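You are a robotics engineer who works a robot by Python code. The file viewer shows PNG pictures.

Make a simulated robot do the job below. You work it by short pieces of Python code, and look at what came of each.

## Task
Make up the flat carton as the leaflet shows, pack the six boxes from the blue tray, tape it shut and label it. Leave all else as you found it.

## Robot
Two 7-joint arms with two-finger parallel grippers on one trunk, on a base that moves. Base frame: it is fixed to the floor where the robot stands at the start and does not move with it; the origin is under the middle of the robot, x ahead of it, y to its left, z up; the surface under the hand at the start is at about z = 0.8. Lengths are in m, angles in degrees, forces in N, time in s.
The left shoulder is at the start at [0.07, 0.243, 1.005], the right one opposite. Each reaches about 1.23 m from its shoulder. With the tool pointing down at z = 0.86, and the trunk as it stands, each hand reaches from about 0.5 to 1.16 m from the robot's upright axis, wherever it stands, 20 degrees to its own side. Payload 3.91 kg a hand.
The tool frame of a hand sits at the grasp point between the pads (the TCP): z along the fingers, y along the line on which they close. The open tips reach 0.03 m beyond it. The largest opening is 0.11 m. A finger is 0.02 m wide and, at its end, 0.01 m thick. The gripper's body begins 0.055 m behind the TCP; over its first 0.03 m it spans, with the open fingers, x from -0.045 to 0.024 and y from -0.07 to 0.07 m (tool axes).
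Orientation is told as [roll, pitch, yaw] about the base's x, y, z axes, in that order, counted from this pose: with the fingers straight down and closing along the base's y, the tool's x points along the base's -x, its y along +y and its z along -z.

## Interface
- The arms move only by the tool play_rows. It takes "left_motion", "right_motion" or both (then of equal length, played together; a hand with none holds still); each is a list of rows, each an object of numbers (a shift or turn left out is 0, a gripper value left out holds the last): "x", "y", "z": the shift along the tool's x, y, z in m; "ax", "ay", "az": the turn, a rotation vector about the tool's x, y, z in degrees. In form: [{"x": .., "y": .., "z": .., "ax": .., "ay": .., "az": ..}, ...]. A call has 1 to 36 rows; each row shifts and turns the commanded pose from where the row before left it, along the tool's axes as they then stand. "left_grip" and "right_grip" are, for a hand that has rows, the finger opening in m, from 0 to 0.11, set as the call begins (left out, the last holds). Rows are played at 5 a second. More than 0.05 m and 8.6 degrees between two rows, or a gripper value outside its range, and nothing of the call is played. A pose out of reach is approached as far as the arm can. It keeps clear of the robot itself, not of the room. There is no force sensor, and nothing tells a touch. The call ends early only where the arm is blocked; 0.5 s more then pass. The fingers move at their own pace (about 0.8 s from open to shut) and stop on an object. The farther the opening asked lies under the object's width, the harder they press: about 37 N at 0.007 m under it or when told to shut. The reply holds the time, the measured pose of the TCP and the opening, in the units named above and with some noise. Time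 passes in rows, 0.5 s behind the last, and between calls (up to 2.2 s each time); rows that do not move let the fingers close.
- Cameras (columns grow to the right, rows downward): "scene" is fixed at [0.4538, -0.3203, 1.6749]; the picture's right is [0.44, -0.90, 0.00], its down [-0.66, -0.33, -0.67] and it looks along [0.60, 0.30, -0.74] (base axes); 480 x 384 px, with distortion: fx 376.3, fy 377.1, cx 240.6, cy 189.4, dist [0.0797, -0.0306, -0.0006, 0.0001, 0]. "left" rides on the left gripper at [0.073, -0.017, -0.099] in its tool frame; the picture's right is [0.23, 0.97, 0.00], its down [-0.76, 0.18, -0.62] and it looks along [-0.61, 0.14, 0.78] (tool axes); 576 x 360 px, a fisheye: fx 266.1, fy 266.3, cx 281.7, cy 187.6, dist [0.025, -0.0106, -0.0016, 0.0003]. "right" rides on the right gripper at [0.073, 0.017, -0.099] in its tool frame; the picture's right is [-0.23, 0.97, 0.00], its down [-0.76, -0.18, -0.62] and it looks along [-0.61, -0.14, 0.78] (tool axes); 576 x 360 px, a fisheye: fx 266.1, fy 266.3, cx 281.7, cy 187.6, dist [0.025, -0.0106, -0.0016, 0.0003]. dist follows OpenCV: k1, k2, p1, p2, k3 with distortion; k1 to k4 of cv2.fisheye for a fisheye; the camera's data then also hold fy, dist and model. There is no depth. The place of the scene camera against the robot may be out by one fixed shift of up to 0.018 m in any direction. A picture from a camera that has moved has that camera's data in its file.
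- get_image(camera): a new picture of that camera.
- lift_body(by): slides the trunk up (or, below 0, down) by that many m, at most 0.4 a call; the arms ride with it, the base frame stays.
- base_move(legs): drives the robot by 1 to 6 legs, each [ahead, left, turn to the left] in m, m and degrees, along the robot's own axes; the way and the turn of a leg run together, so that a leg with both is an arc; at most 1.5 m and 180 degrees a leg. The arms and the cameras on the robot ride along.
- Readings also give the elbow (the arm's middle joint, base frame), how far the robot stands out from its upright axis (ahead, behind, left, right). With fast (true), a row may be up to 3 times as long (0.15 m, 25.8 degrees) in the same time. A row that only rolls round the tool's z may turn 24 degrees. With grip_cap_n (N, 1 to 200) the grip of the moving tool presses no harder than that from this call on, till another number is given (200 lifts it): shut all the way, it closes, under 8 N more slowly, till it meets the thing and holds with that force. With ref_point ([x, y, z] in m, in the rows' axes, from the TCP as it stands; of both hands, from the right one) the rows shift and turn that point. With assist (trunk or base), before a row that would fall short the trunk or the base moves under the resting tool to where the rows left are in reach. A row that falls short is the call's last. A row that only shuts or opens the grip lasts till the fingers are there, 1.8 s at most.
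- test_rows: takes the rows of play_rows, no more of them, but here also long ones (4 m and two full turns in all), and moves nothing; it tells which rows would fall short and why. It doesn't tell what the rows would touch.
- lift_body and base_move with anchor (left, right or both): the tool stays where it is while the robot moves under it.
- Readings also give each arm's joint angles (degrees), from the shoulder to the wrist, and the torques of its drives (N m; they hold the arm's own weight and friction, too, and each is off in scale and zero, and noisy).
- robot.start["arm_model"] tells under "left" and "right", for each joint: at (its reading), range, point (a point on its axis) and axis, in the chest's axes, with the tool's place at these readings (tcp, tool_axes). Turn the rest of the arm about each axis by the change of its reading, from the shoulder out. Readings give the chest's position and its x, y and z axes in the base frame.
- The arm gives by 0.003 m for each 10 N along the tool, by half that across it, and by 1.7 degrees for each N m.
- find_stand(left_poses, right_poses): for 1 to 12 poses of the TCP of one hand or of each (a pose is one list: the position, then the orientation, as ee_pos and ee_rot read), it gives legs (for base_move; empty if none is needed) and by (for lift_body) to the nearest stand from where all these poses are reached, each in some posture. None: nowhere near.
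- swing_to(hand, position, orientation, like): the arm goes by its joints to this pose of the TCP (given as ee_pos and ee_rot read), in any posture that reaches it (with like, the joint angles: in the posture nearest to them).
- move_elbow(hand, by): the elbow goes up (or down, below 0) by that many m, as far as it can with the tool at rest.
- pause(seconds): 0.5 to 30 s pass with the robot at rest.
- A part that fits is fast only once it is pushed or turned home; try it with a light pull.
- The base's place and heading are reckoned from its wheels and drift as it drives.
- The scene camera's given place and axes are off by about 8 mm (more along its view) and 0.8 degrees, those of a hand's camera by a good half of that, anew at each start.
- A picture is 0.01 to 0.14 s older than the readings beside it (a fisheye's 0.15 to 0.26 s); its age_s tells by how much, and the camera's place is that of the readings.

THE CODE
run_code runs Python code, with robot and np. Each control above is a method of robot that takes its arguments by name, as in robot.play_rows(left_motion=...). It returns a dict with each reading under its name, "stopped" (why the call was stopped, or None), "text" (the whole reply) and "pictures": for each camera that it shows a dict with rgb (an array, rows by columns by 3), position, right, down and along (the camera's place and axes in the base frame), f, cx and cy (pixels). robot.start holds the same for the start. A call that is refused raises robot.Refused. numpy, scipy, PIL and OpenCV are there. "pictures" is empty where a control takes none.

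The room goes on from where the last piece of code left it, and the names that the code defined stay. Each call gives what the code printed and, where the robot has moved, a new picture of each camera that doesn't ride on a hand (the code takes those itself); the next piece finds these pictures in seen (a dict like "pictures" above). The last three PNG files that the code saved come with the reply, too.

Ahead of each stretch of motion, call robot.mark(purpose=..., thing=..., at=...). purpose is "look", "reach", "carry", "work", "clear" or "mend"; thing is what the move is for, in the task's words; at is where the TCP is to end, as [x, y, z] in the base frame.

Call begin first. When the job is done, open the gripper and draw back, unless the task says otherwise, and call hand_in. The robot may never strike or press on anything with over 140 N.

Request:
begin()

```text
The code runs in /workdir/runs/start0.
time_s: 0.0
left_ee_pos: [0.7715, 0.3334, 1.0131]
left_ee_rot: [-0.1, 0.0, 0.1]
left_gripper_width: 0.1099
left_joint angles: [85.2, 51.3, -60.7, 100.0, 91.1, -115.3, 48.1]
left_joint torques: [38.3, 3.57, 19.82, 2.34, -0.14, 0.14, -0.28]
left_elbow: [0.4353, 0.6439, 0.9935]
right_ee_pos: [0.6633, -0.3294, 0.959]
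right_ee_rot: [0.1, 0.0, 0.0]
right_gripper_width: 0.1099
right_joint angles: [76.0, 58.7, -54.8, 117.0, -86.4, 113.6, -123.2]
right_joint torques: [25.31, 10.79, 15.23, -1.38, 0.1, 0.01, 0.05]
right_elbow: [0.3756, -0.6905, 0.9549]
trunk travel left (down, up): [-0.45, 0.49]
robot x, y, heading: [-0.0029, 0.0015, 0.1]
stands out: [0.838, 0.27, 0.741, 0.785]
chest position: [0.0105, -0.0007, 1.004]
chest axes: [[1.0, 0.0, -0.0092], [0.0, 1.0, 0.0002], [0.0092, -0.0002, 1.0]]
at 0 s; pictures: scene
```

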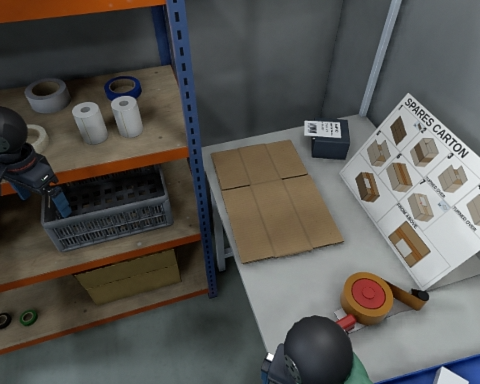

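```python
from PIL import Image
import cv2, json
print(robot.start.keys())
print(robot.start['text'])
print(json.dumps(robot.start['arm_model'], default=lambda o: np.asarray(o).tolist()))
def snap(cam, name=None, scale=2):
    r = robot.get_image(camera=cam)
    p = r['pictures'][cam]
    if name:
        im = Image.fromarray(p['rgb']); im = im.resize((im.width*scale, im.height*scale), Image.LANCZOS); im.save(name)
    return p
ps = snap('scene','s.png',3); pl = snap('left','l.png'); pr = snap('right','r.png')
print({k:v for k,v in ps.items() if k!='rgb'})
print({k:v for k,v in pr.items() if k!='rgb'})
```

```text
dict_keys(['stopped', 'text', 'time_s', 'left_ee_pos', 'left_ee_rot', 'left_gripper_width', 'left_joint angles', 'left_joint torques', 'left_elbow', 'right_ee_pos', 'right_ee_rot', 'right_gripper_width', 'right_joint angles', 'right_joint torques', 'right_elbow', 'trunk travel left (down, up)', 'robot x, y, heading', 'stands out', 'chest position', 'chest axes', 'pictures', 'arm_model'])
time_s: 0.0
left_ee_pos: [0.7715, 0.3334, 1.0131]
left_ee_rot: [-0.1, 0.0, 0.1]
left_gripper_width: 0.1099
left_joint angles: [85.2, 51.3, -60.7, 100.0, 91.1, -115.3, 48.1]
left_joint torques: [38.3, 3.57, 19.82, 2.34, -0.14, 0.14, -0.28]
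left_elbow: [0.4353, 0.6439, 0.9935]
right_ee_pos: [0.6633, -0.3294, 0.959]
right_ee_rot: [0.1, 0.0, 0.0]
right_gripper_width: 0.1099
right_joint angles: [76.0, 58.7, -54.8, 117.0, -86.4, 113.6, -123.2]
right_joint torques: [25.31, 10.79, 15.23, -1.38, 0.1, 0.01, 0.05]
right_elbow: [0.3756, -0.6905, 0.9549]
trunk travel left (down, up): [-0.45, 0.49]
robot x, y, heading: [-0.0029, 0.0015, 0.1]
stands out: [0.838, 0.27, 0.741, 0.785]
chest position: [0.0105, -0.0007, 1.004]
chest axes: [[1.0, 0.0, -0.0092], [0.0, 1.0, 0.0002], [0.0092, -0.0002, 1.0]]
{"left": {"at": [85.16, 51.3, -60.73, 100.03, 91.07, -115.34, 48.15], "range": [[-66.0, 170.0], [-23.0, 147.0], [-147.0, 147.0], [2.0, 144.0], [-164.0, 164.0], [-115.0, 115.0], [-172.0, 172.0]], "point": [[0.0608, 0.1561, 0.0013], [0.0608, 0.2427, 0.0013], [0.1619, 0.3693, -0.0064], [0.4245, 0.6445, -0.0081], [0.5472, 0.562, 0.063], [0.7495, 0.3336, 0.2117], [0.7505, 0.3336, 0.1567]], "axis": [[0.0, -1.0, 0.0002], [0.0752, 0.0002, 0.9972], [-0.6235, -0.7804, 0.0472], [0.3149, -0.3059, -0.8985], [-0.5961, 0.6729, -0.438], [-0.7443, -0.6677, -0.0128], [-0.017, -0.0002, 0.9999]], "slides": [false, false, false, false, false, false, false], "tcp": [0.7528, 0.3336, 0.0217], "tool_axes": [[-0.9999, -0.0006, -0.017], [-0.0006, 1.0, 0.0002], [0.017, 0.0002, -0.9999]]}, "right": {"at": [76.0, 58.71, -54.81, 116.98, -86.36, 113.65, -123.23], "range": [[-66.0, 170.0], [-23.0, 147.0], [-147.0, 147.0], [2.0, 144.0], [-164.0, 164.0], [-115.0, 115.0], [-172.0, 172.0]], "point": [[0.0608, -0.1557, 0.0013], [0.0608, -0.2423, 0.0013], [0.1427, -0.3809, -0.0183], [0.3642, -0.6887, -0.0493], [0.4738, -0.5874, 0.0188], [0.642, -0.3273, 0.1576], [0.643, -0.3274, 0.1026]], "axis": [[0.0, -1.0, 0.0002], [-0.2331, -0.0002, -0.9725], [0.5051, -0.8545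, -0.1209], [-0.2883, -0.2991, 0.9096], [0.4957, 0.7661, 0.4091], [-0.8359, 0.5487, -0.0148], [0.0171, -0.0008, -0.9999]], "slides": [false, false, false, false, false, false, false], "tcp": [0.6453, -0.3275, -0.0323], "tool_axes": [[-0.9999, 0.0008, -0.0171], [0.0008, 1.0, -0.0008], [0.0171, -0.0008, -0.9999]]}}
{'position': array([ 0.4538, -0.3203,  1.6749]), 'right': array([ 0.4432, -0.8964,  0.    ]), 'down': array([-0.6645, -0.3285, -0.6712]), 'along': array([ 0.6017,  0.2975, -0.7413]), 'f': 376.3, 'cx': 240.6, 'cy': 189.4, 'fy': 377.1, 'dist': array([ 0.0797, -0.0306, -0.0006,  0.0001,  0.    ]), 'model': 'radial', 'age_s': 0.055}
{'position': array([ 0.5914, -0.3111,  1.0574]), 'right': array([ 0.2272,  0.9739, -0.0018]), 'down': array([ 0.7618, -0.1764,  0.6233]), 'along': array([ 0.6067, -0.1431, -0.782 ]), 'f': 266.1, 'cx': 281.7, 'cy': 187.6, 'fy': 266.3, 'dist': array([ 0.025 , -0.0106, -0.0016,  0.0003]), 'model': 'fisheye', 'age_s': 0.242}
at 0 s; pictures: s.png, l.png, r.png
```

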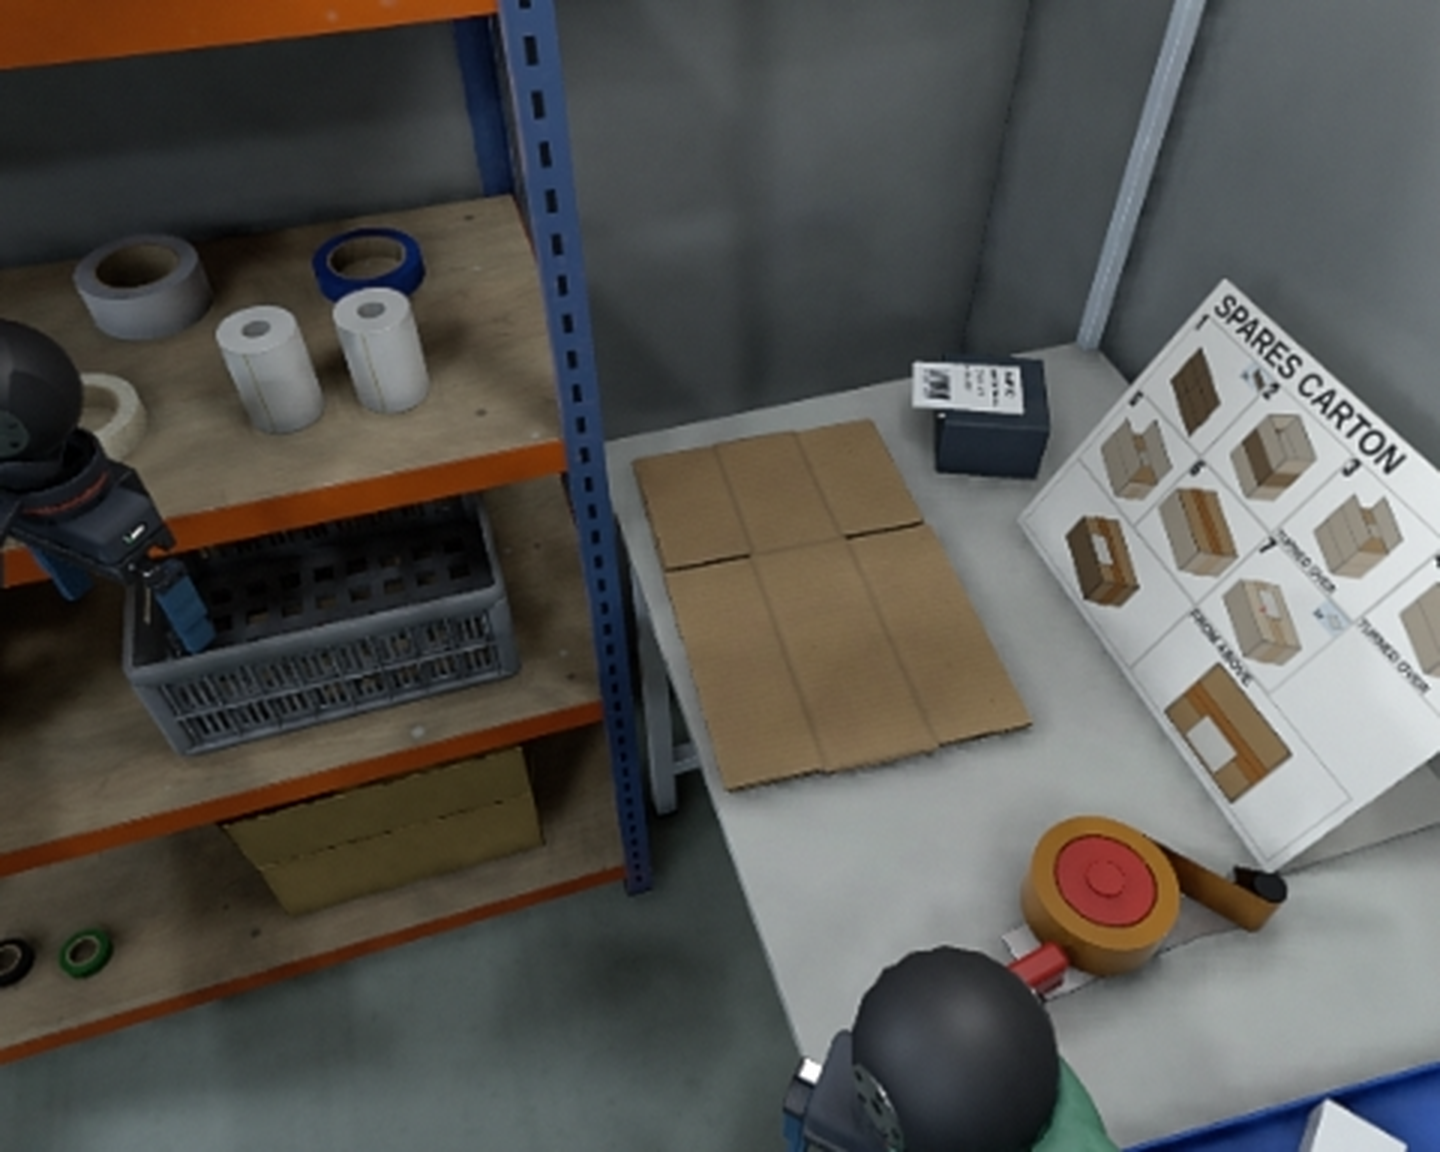

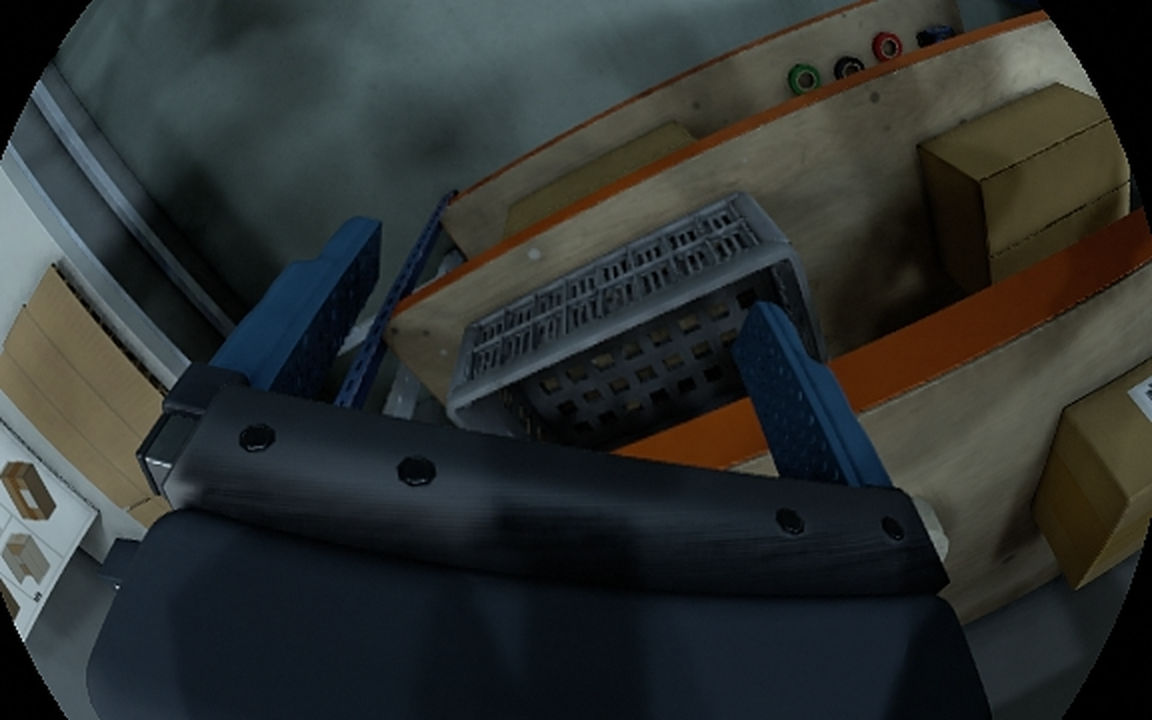

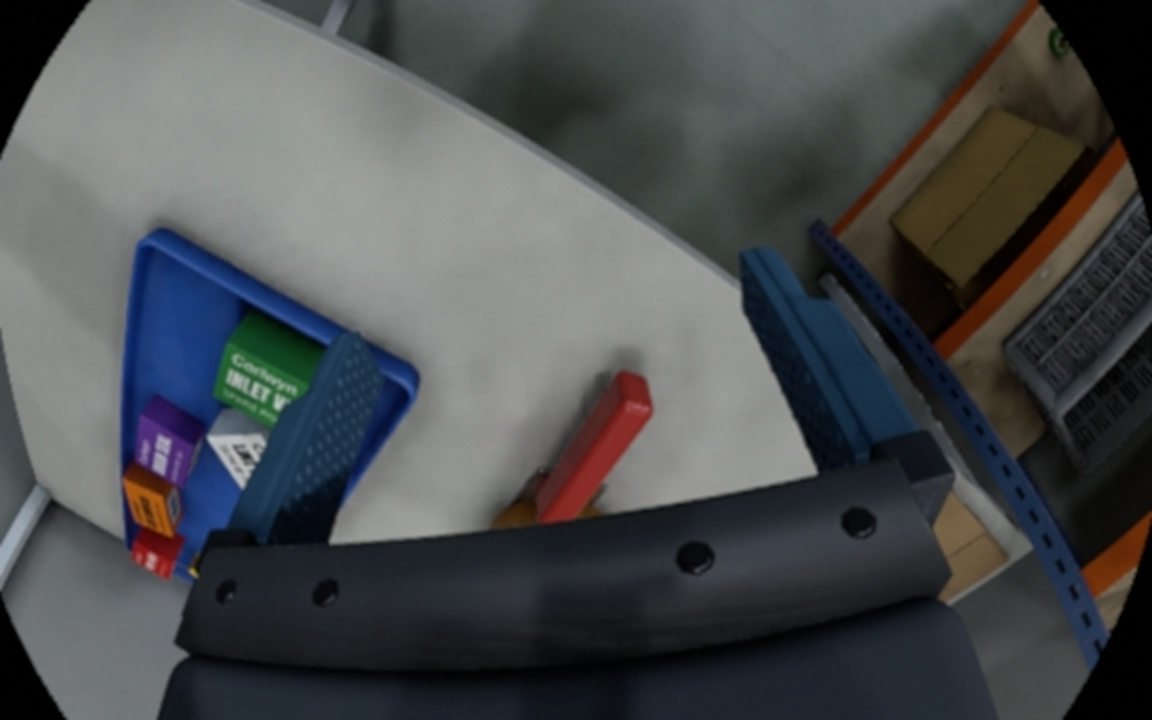

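```python
src = r'''
import numpy as np, cv2
from PIL import Image, ImageDraw
from scipy.spatial.transform import Rotation as Rot
def camR(p): return np.stack([p['right'],p['down'],p['along']],1)  # cam->base
def Kof(p): return np.array([[p['f'],0,p['cx']],[0,p['fy'],p['cy']],[0,0,1.]])
def proj(p, X):
    X=np.asarray(X,float); sh=X.shape[:-1]; X=X.reshape(-1,3)
    c=(X-p['position'])@camR(p); d=p['dist']
    if p['model']=='fisheye':
        r=np.hypot(c[:,0],c[:,1]); th=np.arctan2(r,c[:,2])
        td=th*(1+d[0]*th**2+d[1]*th**4+d[2]*th**6+d[3]*th**8); s=td/np.maximum(r,1e-9)
        x=c[:,0]*s; y=c[:,1]*s
        bad=th>1.5
    else:
        x0=c[:,0]/c[:,2]; y0=c[:,1]/c[:,2]; r2=x0**2+y0**2
        k=1+d[0]*r2+d[1]*r2**2+d[4]*r2**3
        x=x0*k+2*d[2]*x0*y0+d[3]*(r2+2*x0**2); y=y0*k+d[2]*(r2+2*y0**2)+2*d[3]*x0*y0
        bad=(c[:,2]<=0)|(r2>1.5)
    uv=np.stack([p['f']*x+p['cx'],p['fy']*y+p['cy']],1); uv[bad]=-1000
    return uv.reshape(sh+(2,))
def ray(p, uv):
    u,v=uv; d=p['dist']
    if p['model']=='fisheye':
        x=(u-p['cx'])/p['f']; y=(v-p['cy'])/p['fy']; td=np.hypot(x,y); th=td
        for _ in range(30):
            th=td/(1+d[0]*th**2+d[1]*th**4+d[2]*th**6+d[3]*th**8)
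        c=np.array([np.sin(th)*x/max(td,1e-9),np.sin(th)*y/max(td,1e-9),np.cos(th)])
    else:
        q=cv2.undistortPoints(np.array([[[u,v]]],float),Kof(p),np.asarray(d,float))[0,0]
        c=np.array([q[0],q[1],1.]); c/=np.linalg.norm(c)
    w=camR(p)@c
    return w/np.linalg.norm(w)
def hit(p, uv, z):
    r=ray(p,uv); t=(z-p['position'][2])/r[2]; return p['position']+t*r
def hitplane(p,uv,P0,n):
    r=ray(p,uv); n=np.asarray(n,float); t=((np.asarray(P0)-p['position'])@n)/(r@n); return p['position']+t*r
def tri(obs):
    A=np.zeros((3,3)); b=np.zeros(3)
    for p,uv in obs:
        r=ray(p,uv); M=np.eye(3)-np.outer(r,r); A+=M; b+=M@p['position']
    X=np.linalg.solve(A,b)
    res=[np.linalg.norm(np.cross(X-p['position'],ray(p,uv))) for p,uv in obs]
    return X,res
def planeview(p,O,ex,ey,w,h,res=0.001,img=None):
    O=np.asarray(O,float);ex=np.asarray(ex,float);ey=np.asarray(ey,float)
    a,b=np.meshgrid(np.arange(int(round(w/res)))*res,np.arange(int(round(h/res)))*res)
    X=O+a[...,None]*ex+b[...,None]*ey
    uv=proj(p,X).astype(np.float32)
    return cv2.remap(p['rgb'] if img is None else img,uv[...,0],uv[...,1],cv2.INTER_CUBIC)
def crop(p,box,name,scale=6,grid=None,pts=None):
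    x0,y0,x1,y1=box
    im=Image.fromarray(p['rgb']).crop(box).resize(((x1-x0)*scale,(y1-y0)*scale),Image.BICUBIC)
    d=ImageDraw.Draw(im)
    if grid:
        for x in range((x0//grid+1)*grid,x1,grid):
            X=(x-x0+0.5)*scale; d.line([(X,0),(X,10)],fill=(255,255,0)); d.text((X+2,10),str(x),fill=(255,255,0))
            for y in range((y0//grid+1)*grid,y1,grid):
                Y=(y-y0+0.5)*scale; d.ellipse([X-1,Y-1,X+1,Y+1],fill=(0,255,255))
        for y in range((y0//grid+1)*grid,y1,grid):
            Y=(y-y0+0.5)*scale; d.line([(0,Y),(10,Y)],fill=(255,255,0)); d.text((12,Y-5),str(y),fill=(255,255,0))
    if pts is not None:
        for u,v in pts:
            X=(u-x0+0.5)*scale;Y=(v-y0+0.5)*scale; d.ellipse([X-3,Y-3,X+3,Y+3],outline=(255,0,255))
    if name: im.save(name)
    return im
'''
open('lib1.py','w').write(src); exec(src)
def avg(cam,n=8):
    acc=None
    for i in range(n):
        p=robot.get_image(camera=cam)['pictures'][cam]
        acc=p['rgb'].astype(float) if acc is None else acc+p['rgb']
    p=dict(p); p['rgb']=np.clip(acc/n+0.5,0,255).astype(np.uint8); return p
S0=avg('scene',12); R0=avg('right',6); L0=avg('left',6)
crop(S0,(330,85,480,295),'a.png',7,grid=None)
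top=planeview(S0,[1.7,0.6,0.8],[0,-1,0],[-1,0,0],1.6,1.4,0.0013)
topr=planeview(R0,[1.7,0.6,0.8],[0,-1,0],[-1,0,0],1.6,1.4,0.0013)
Image.fromarray(top).save('b.png');Image.fromarray(topr).save('c.png')
for n,uv in dict(c1=(211,154),c2=(290,140),c3=(343,241),c4=(243,263),edge1=(202,147),edge2=(265,350),corner=(363,115),leafL=(339,173),leafR=(423,289)).items():
    print(n,hit(S0,uv,0.8).round(3))
print(robot.pause.__doc__)
```

```text
c1 [1.265 0.194 0.8  ]
c2 [ 1.453 -0.022  0.8  ]
c3 [ 1.117 -0.309  0.8  ]
c4 [ 0.931 -0.092  0.8  ]
edge1 [1.283 0.24  0.8  ]
edge2 [ 0.753 -0.233  0.8  ]
corner [ 1.706 -0.215  0.8  ]
leafL [ 1.37  -0.224  0.8  ]
leafR [ 1.066 -0.524  0.8  ]
None
at 0 s; pictures: a.png, b.png, c.png
```

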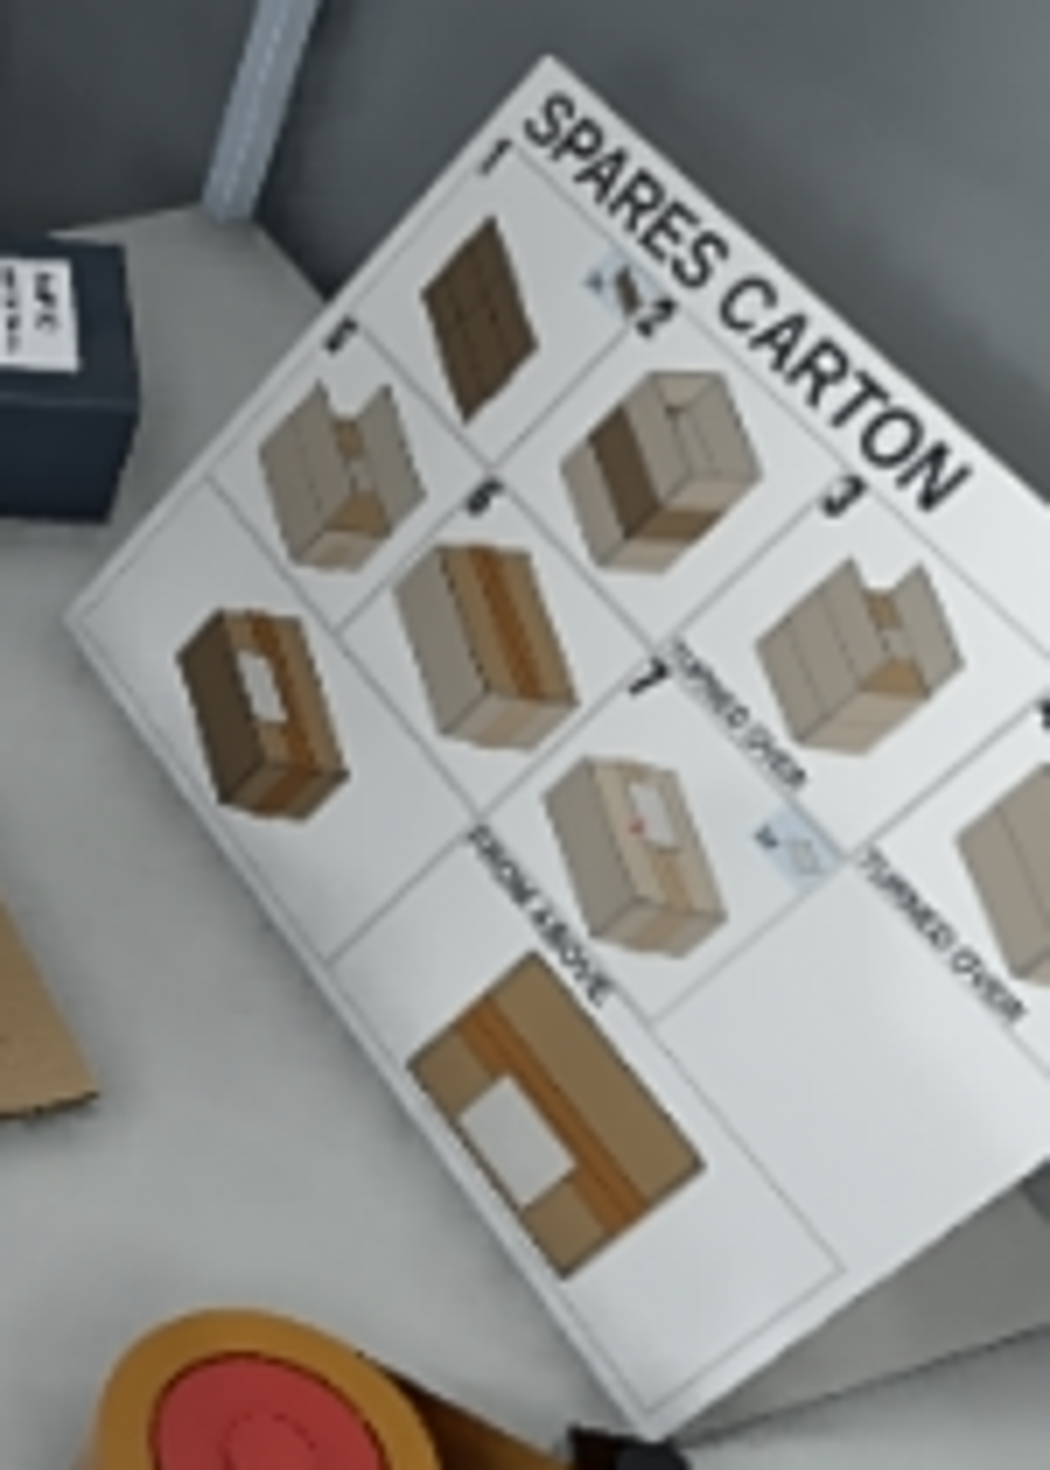

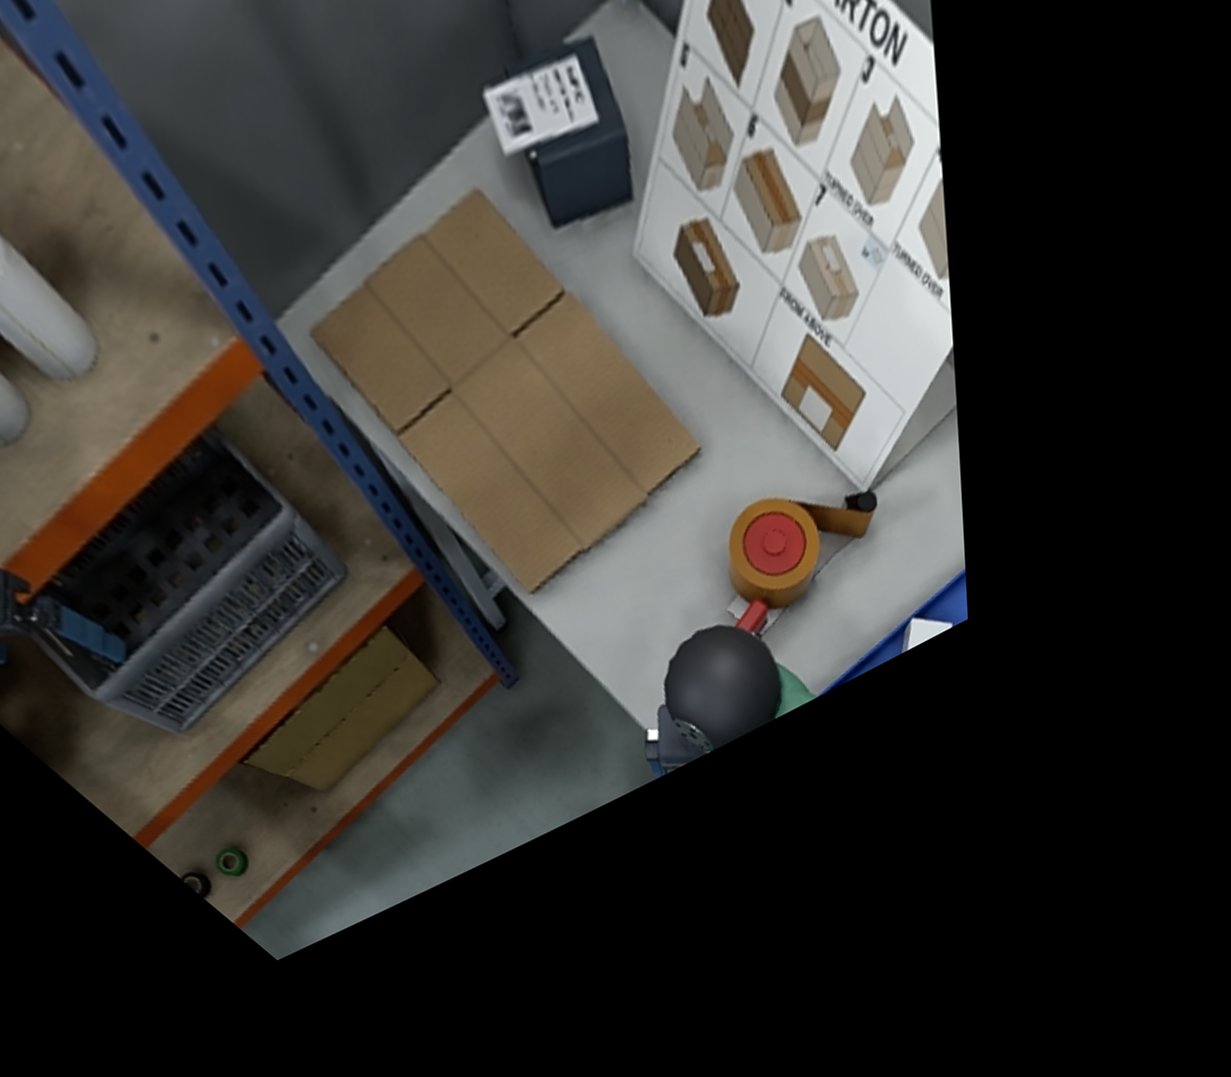

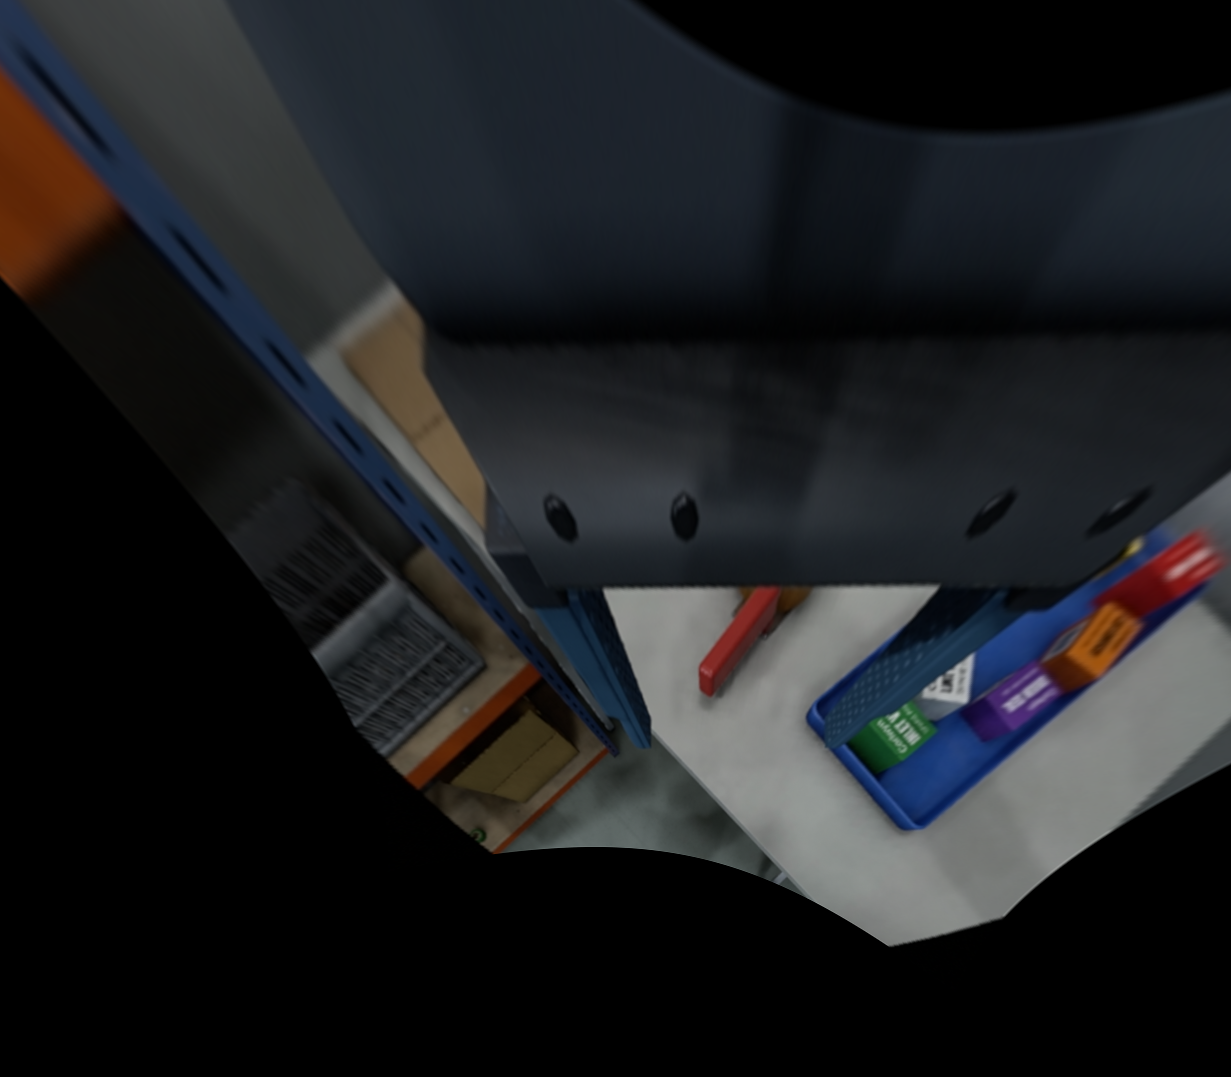

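```python
TH=np.radians(-48.3)
U=np.array([np.cos(TH),np.sin(TH),0]); V=np.array([-np.sin(TH),np.cos(TH),0]); Z=np.array([0,0,1.])
RT=np.stack([U,V,Z],1)
toT=lambda X: np.asarray(X)@RT
toB=lambda T: np.asarray(T)@RT.T
A=hit(S0,(339,173),0.8); B=hit(S0,(422.5,289.5),0.8)
e=(B-A)/np.linalg.norm(B-A)
# top-left corner lies in the plane through A normal to e
C=hitplane(S0,(408,92.5),A,e); print(toT(A),toT(B),toT(C),np.linalg.norm(C-A),np.linalg.norm(B-A))
d=(A-C)/np.linalg.norm(A-C)
im=planeview(S0,C-0.01*e-0.01*d,e,d,0.46,np.linalg.norm(C-A)+0.03,0.00035)
Image.fromarray(im).save('a.png')
for n,uv,z in [('shelf foot',(212,297),0),('table leg',(222,270),0)]:
    print(n,toT(hit(S0,uv,z)).round(3))
F=hit(S0,(212,297),0)
for n,uv in [('shelf3 top',(188,147)),('shelf4',(166,2)),('shelf2',(202,235))]:
    print(n,toT(hitplane(S0,uv,F,V)).round(3))
print('cam',toT(S0['position']))
for k in ['left_ee_pos','right_ee_pos','left_elbow','right_elbow']: print(k,toT(robot.start[k]).round(3))
crop(S0,(295,110,360,165),'b.png',16,grid=10)
crop(S0,(325,260,440,345),'c.png',10,grid=10)
```

```text
[1.07824588 0.87379762 0.8       ] [1.09843739 0.44611407 0.8       ] [1.22969896 0.88094793 1.06761639] 0.30758363931605665 0.42815992230614985
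shelf foot [0.63  0.961 0.   ]
table leg [0.709 1.088 0.   ]
shelf3 top [0.613 0.961 0.947]
shelf4 [0.61  0.961 1.344]
shelf2 [0.62  0.961 0.507]
cam [0.54102974 0.12575112 1.6749    ]
left_ee_pos [0.264 0.798 1.013]
right_ee_pos [0.687 0.276 0.959]
left_elbow [-0.191  0.753  0.994]
right_elbow [ 0.765 -0.179  0.955]
at 0 s; pictures: a.png, b.png, c.png
```

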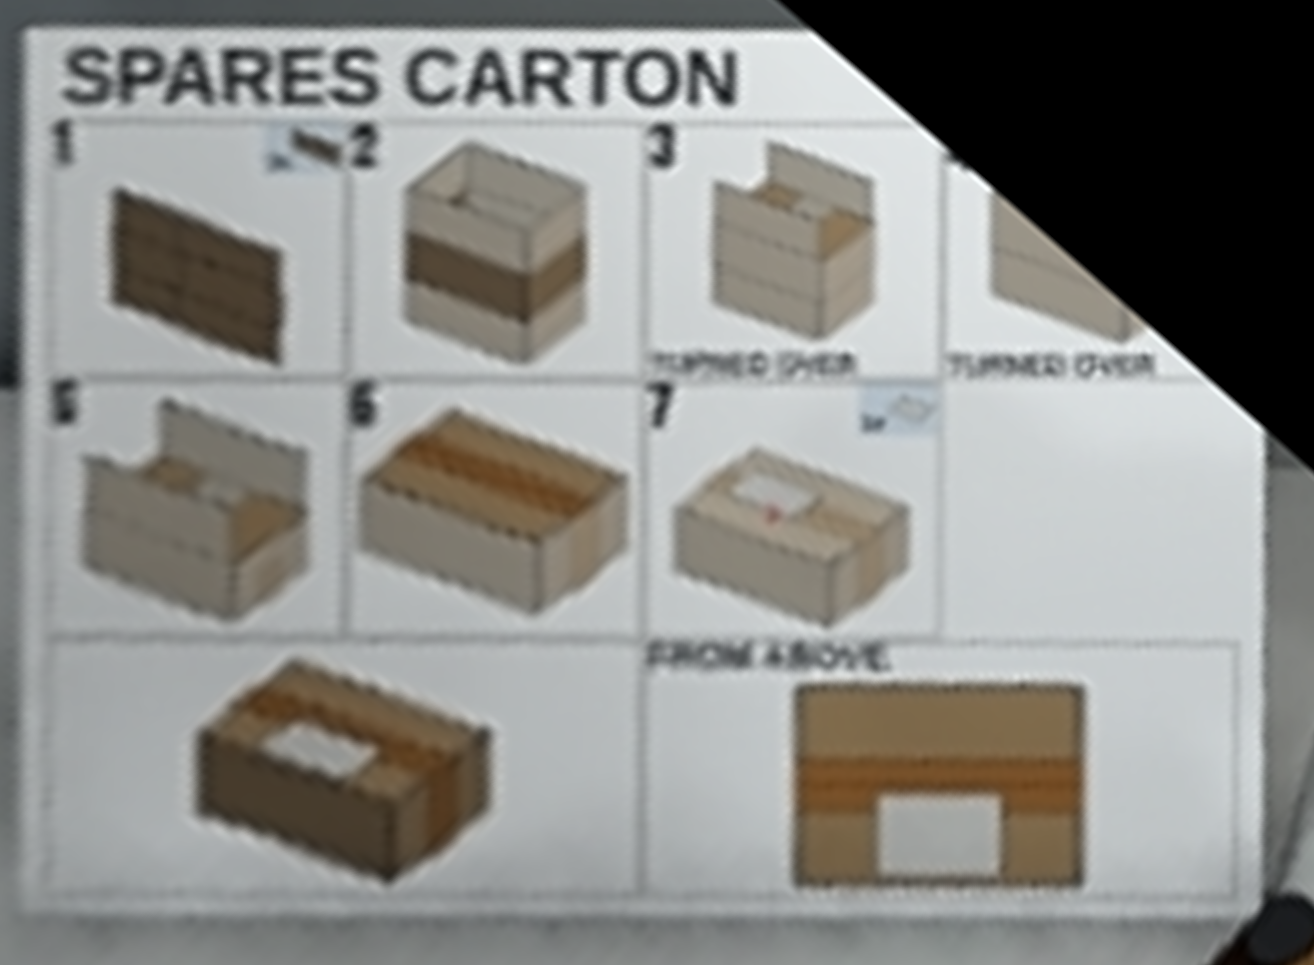

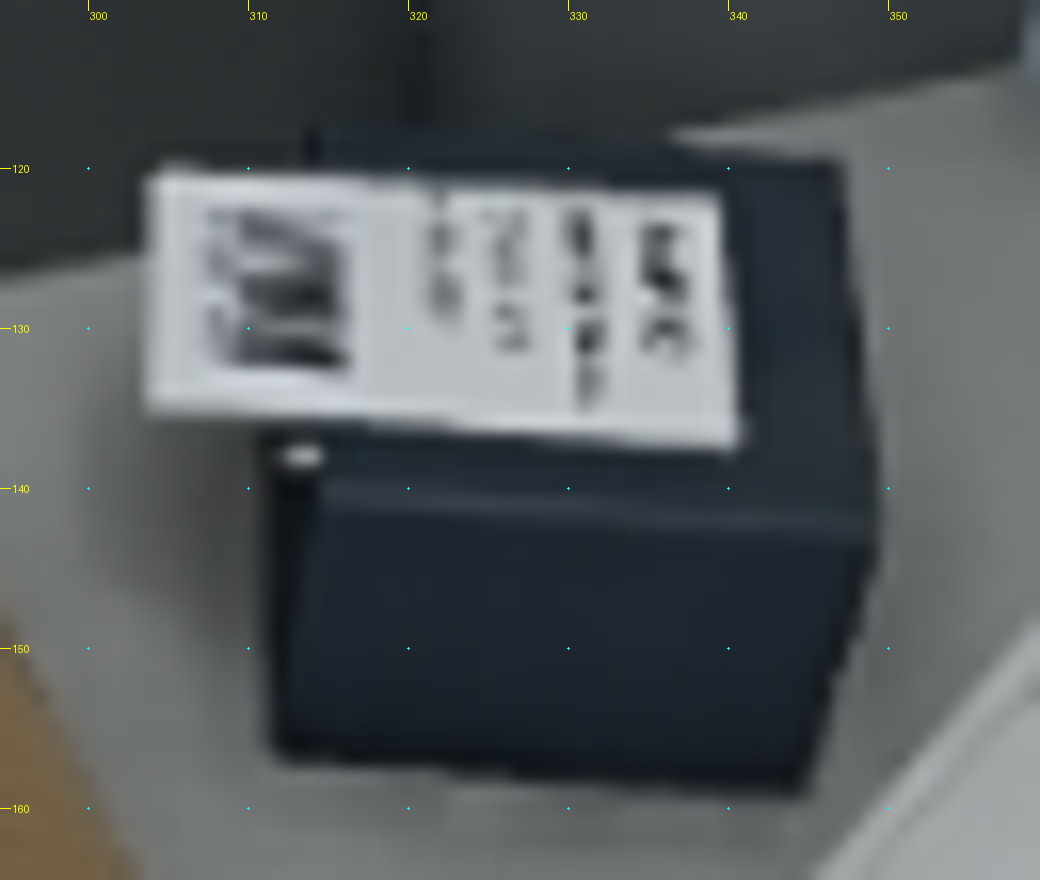

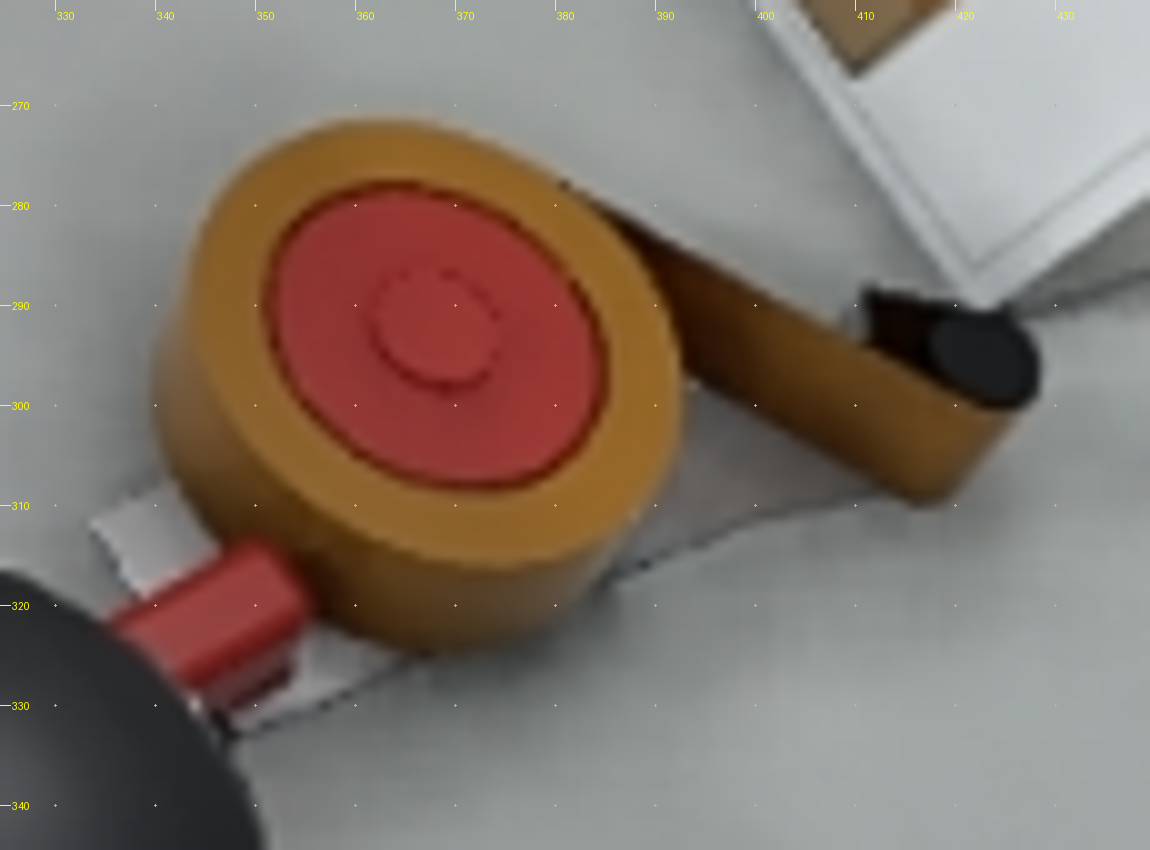

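```python
crop(L0,(0,110,120,290),'a.png',7,grid=10)
crop(S0,(200,130,355,275),'b.png',8,grid=10)
crop(R0,(50,100,220,300),'c.png',6,grid=10)
print([m for m in dir(robot) if not m.startswith('_')])
```

```text
['Refused', 'start']
at 0 s; pictures: a.png, b.png, c.png
```

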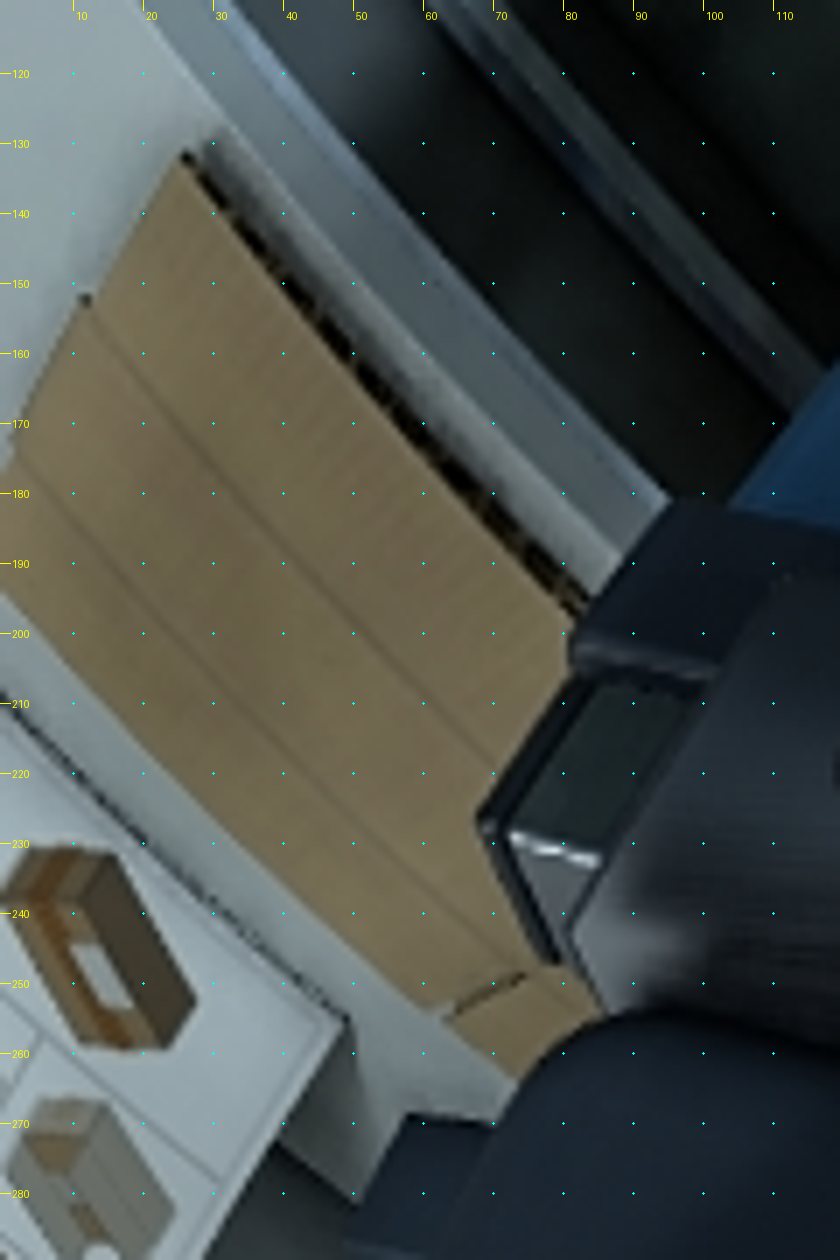

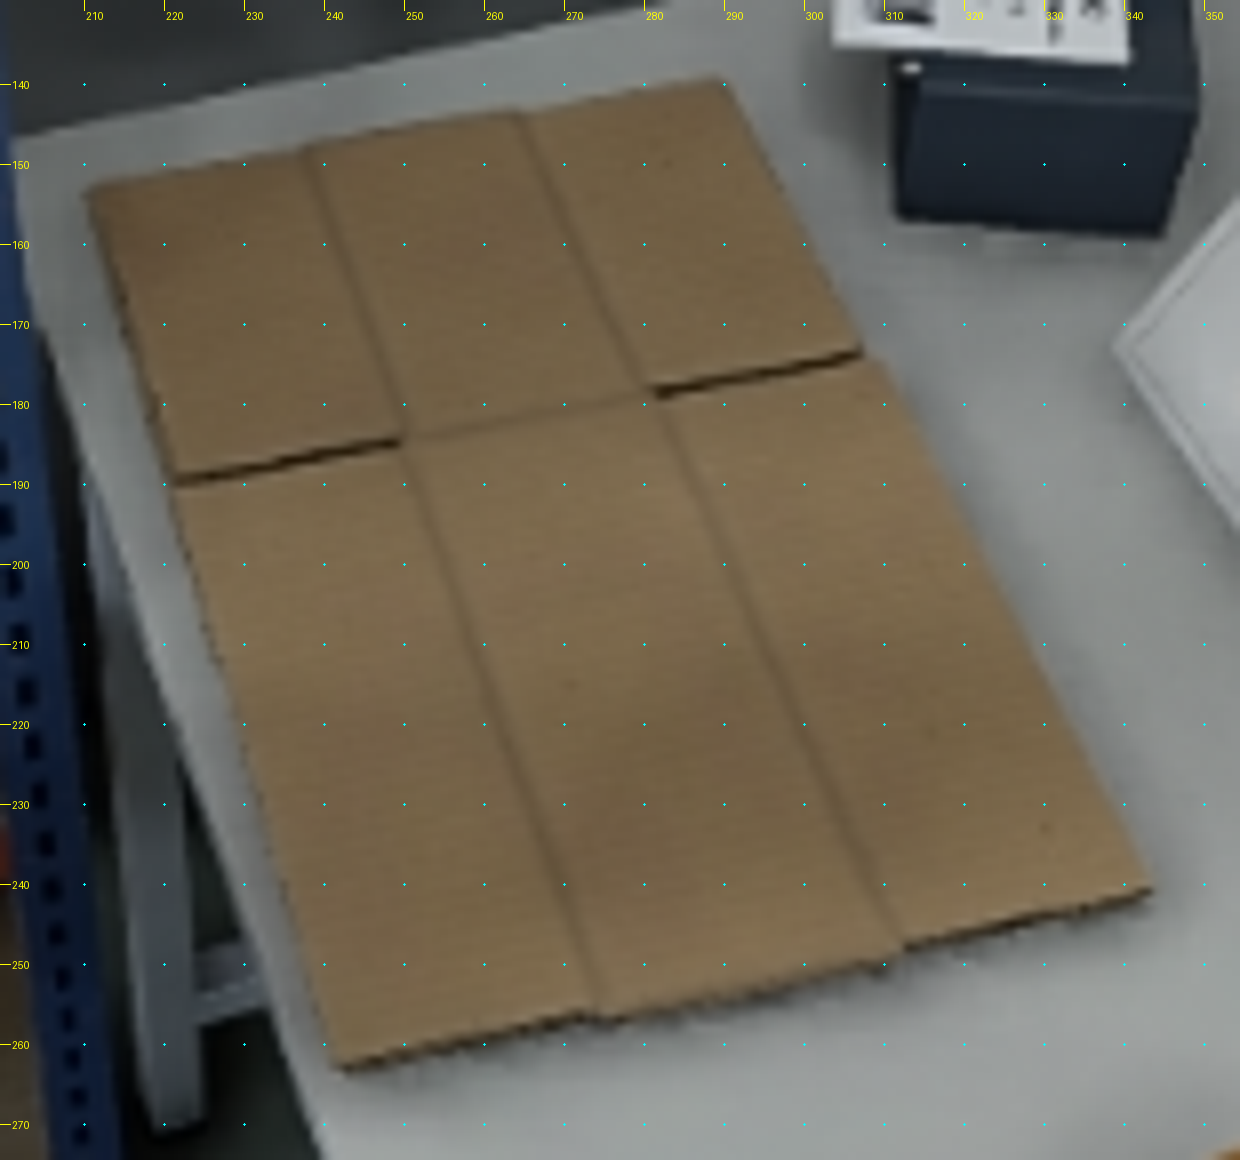

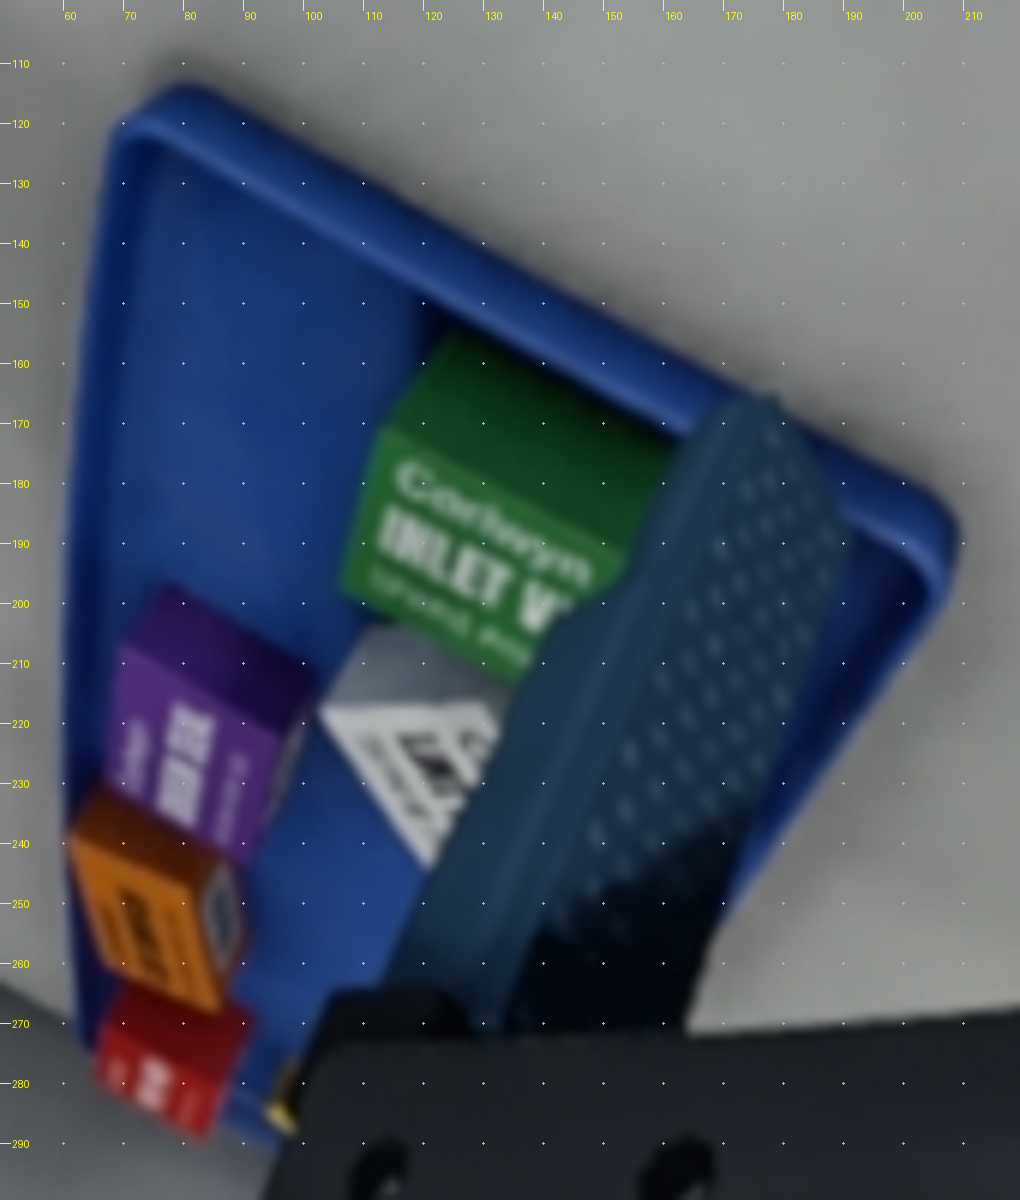

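```python
for n,a,b in [('FR',(241.0,262.7),(25.0,131.7)),('slot back',(307,173.5),(63,254.5)),('slot in',(281.5,178.5),(74.5,248.5)),('notch',(273,256.3),(11.7,152.3)),('leafL',(338.5,173),(49.5,255.5))]:
    X,r=tri([(S0,a),(L0,b)]); print(n,toT(X).round(4),np.round(r,4))
for z in (0.80,0.81):
  print(z)
  for n,uv in dict(FL=(210,153),BL=(289.5,138.5),BR=(343.3,240.3),FR=(241,262.7),s1=(221,190),s1i=(249.5,184.5),s2i=(281.5,178.5),s2=(307,173.5),l1=(237.5,147.5),l2=(264,143.2),r1=(274.5,257),r2=(312,248)).items():
    print(n,toT(hit(S0,uv,z)).round(4))
print('edge from left cam')
for uv in [(20,111),(50,148),(87,190),(33,111),(94,181)]:
    print(toT(hit(L0,uv,0.8)).round(4))
print('edge from scene')
for uv in [(202,150),(220,213),(239.5,273),(260,338)]:
    print(toT(hit(S0,uv,0.8)).round(4))
print('edge from right')
for uv in [(120,0),(220,48),(300,93),(368,143)]:
    print(toT(hit(R0,uv,0.8)).round(4))
crop(R0,(100,0,400,170),'a.png',4,grid=20)
```

```text
FR [0.6776 0.6241 0.8114] [0.0053 0.0053]
slot back [0.9666 0.8746 0.8109] [0.0115 0.0115]
slot in [0.8812 0.876  0.812 ] [0.0103 0.0103]
notch [0.7642 0.619  0.812 ] [0.0062 0.0062]
leafL [1.0692 0.8582 0.801 ] [0.0117 0.0117]
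0.8
FL [0.6947 1.0795 0.8   ]
BL [0.9839 1.0785 0.8   ]
BR [0.9758 0.6303 0.8   ]
FR [0.6826 0.6361 0.8   ]
s1 [0.6914 0.9034 0.8   ]
s1i [0.7841 0.9022 0.8   ]
s2i [0.8907 0.9001 0.8   ]
s2 [0.9779 0.8993 0.8   ]
l1 [0.793  1.0818 0.8   ]
l2 [0.8888 1.0788 0.8   ]
r1 [0.7742 0.6292 0.8   ]
r2 [0.8824 0.6293 0.8   ]
0.81
FL [0.6929 1.0686 0.81  ]
BL [0.9789 1.0677 0.81  ]
BR [0.9708 0.6245 0.81  ]
FR [0.681  0.6303 0.81  ]
s1 [0.6897 0.8945 0.81  ]
s1i [0.7813 0.8934 0.81  ]
s2i [0.8867 0.8913 0.81  ]
s2 [0.9729 0.8905 0.81  ]
l1 [0.7901 1.0709 0.81  ]
l2 [0.8849 1.0679 0.81  ]
r1 [0.7716 0.6234 0.81  ]
r2 [0.8785 0.6236 0.81  ]
edge from left cam
[0.6607 0.586  0.8   ]
[0.6583 0.6782 0.8   ]
[0.6612 0.7829 0.8   ]
[0.6298 0.6104 0.8   ]
[0.6266 0.7788 0.8   ]
edge from scene
[0.6713 1.1017 0.8   ]
[0.6673 0.8149 0.8   ]
[0.6707 0.6077 0.8   ]
[0.6724 0.4355 0.8   ]
edge from right
[0.6938 0.0894 0.8   ]
[0.6899 0.2081 0.8   ]
[0.6848 0.2979 0.8   ]
[0.6846 0.395  0.8   ]
at 0 s; pictures: a.png
```

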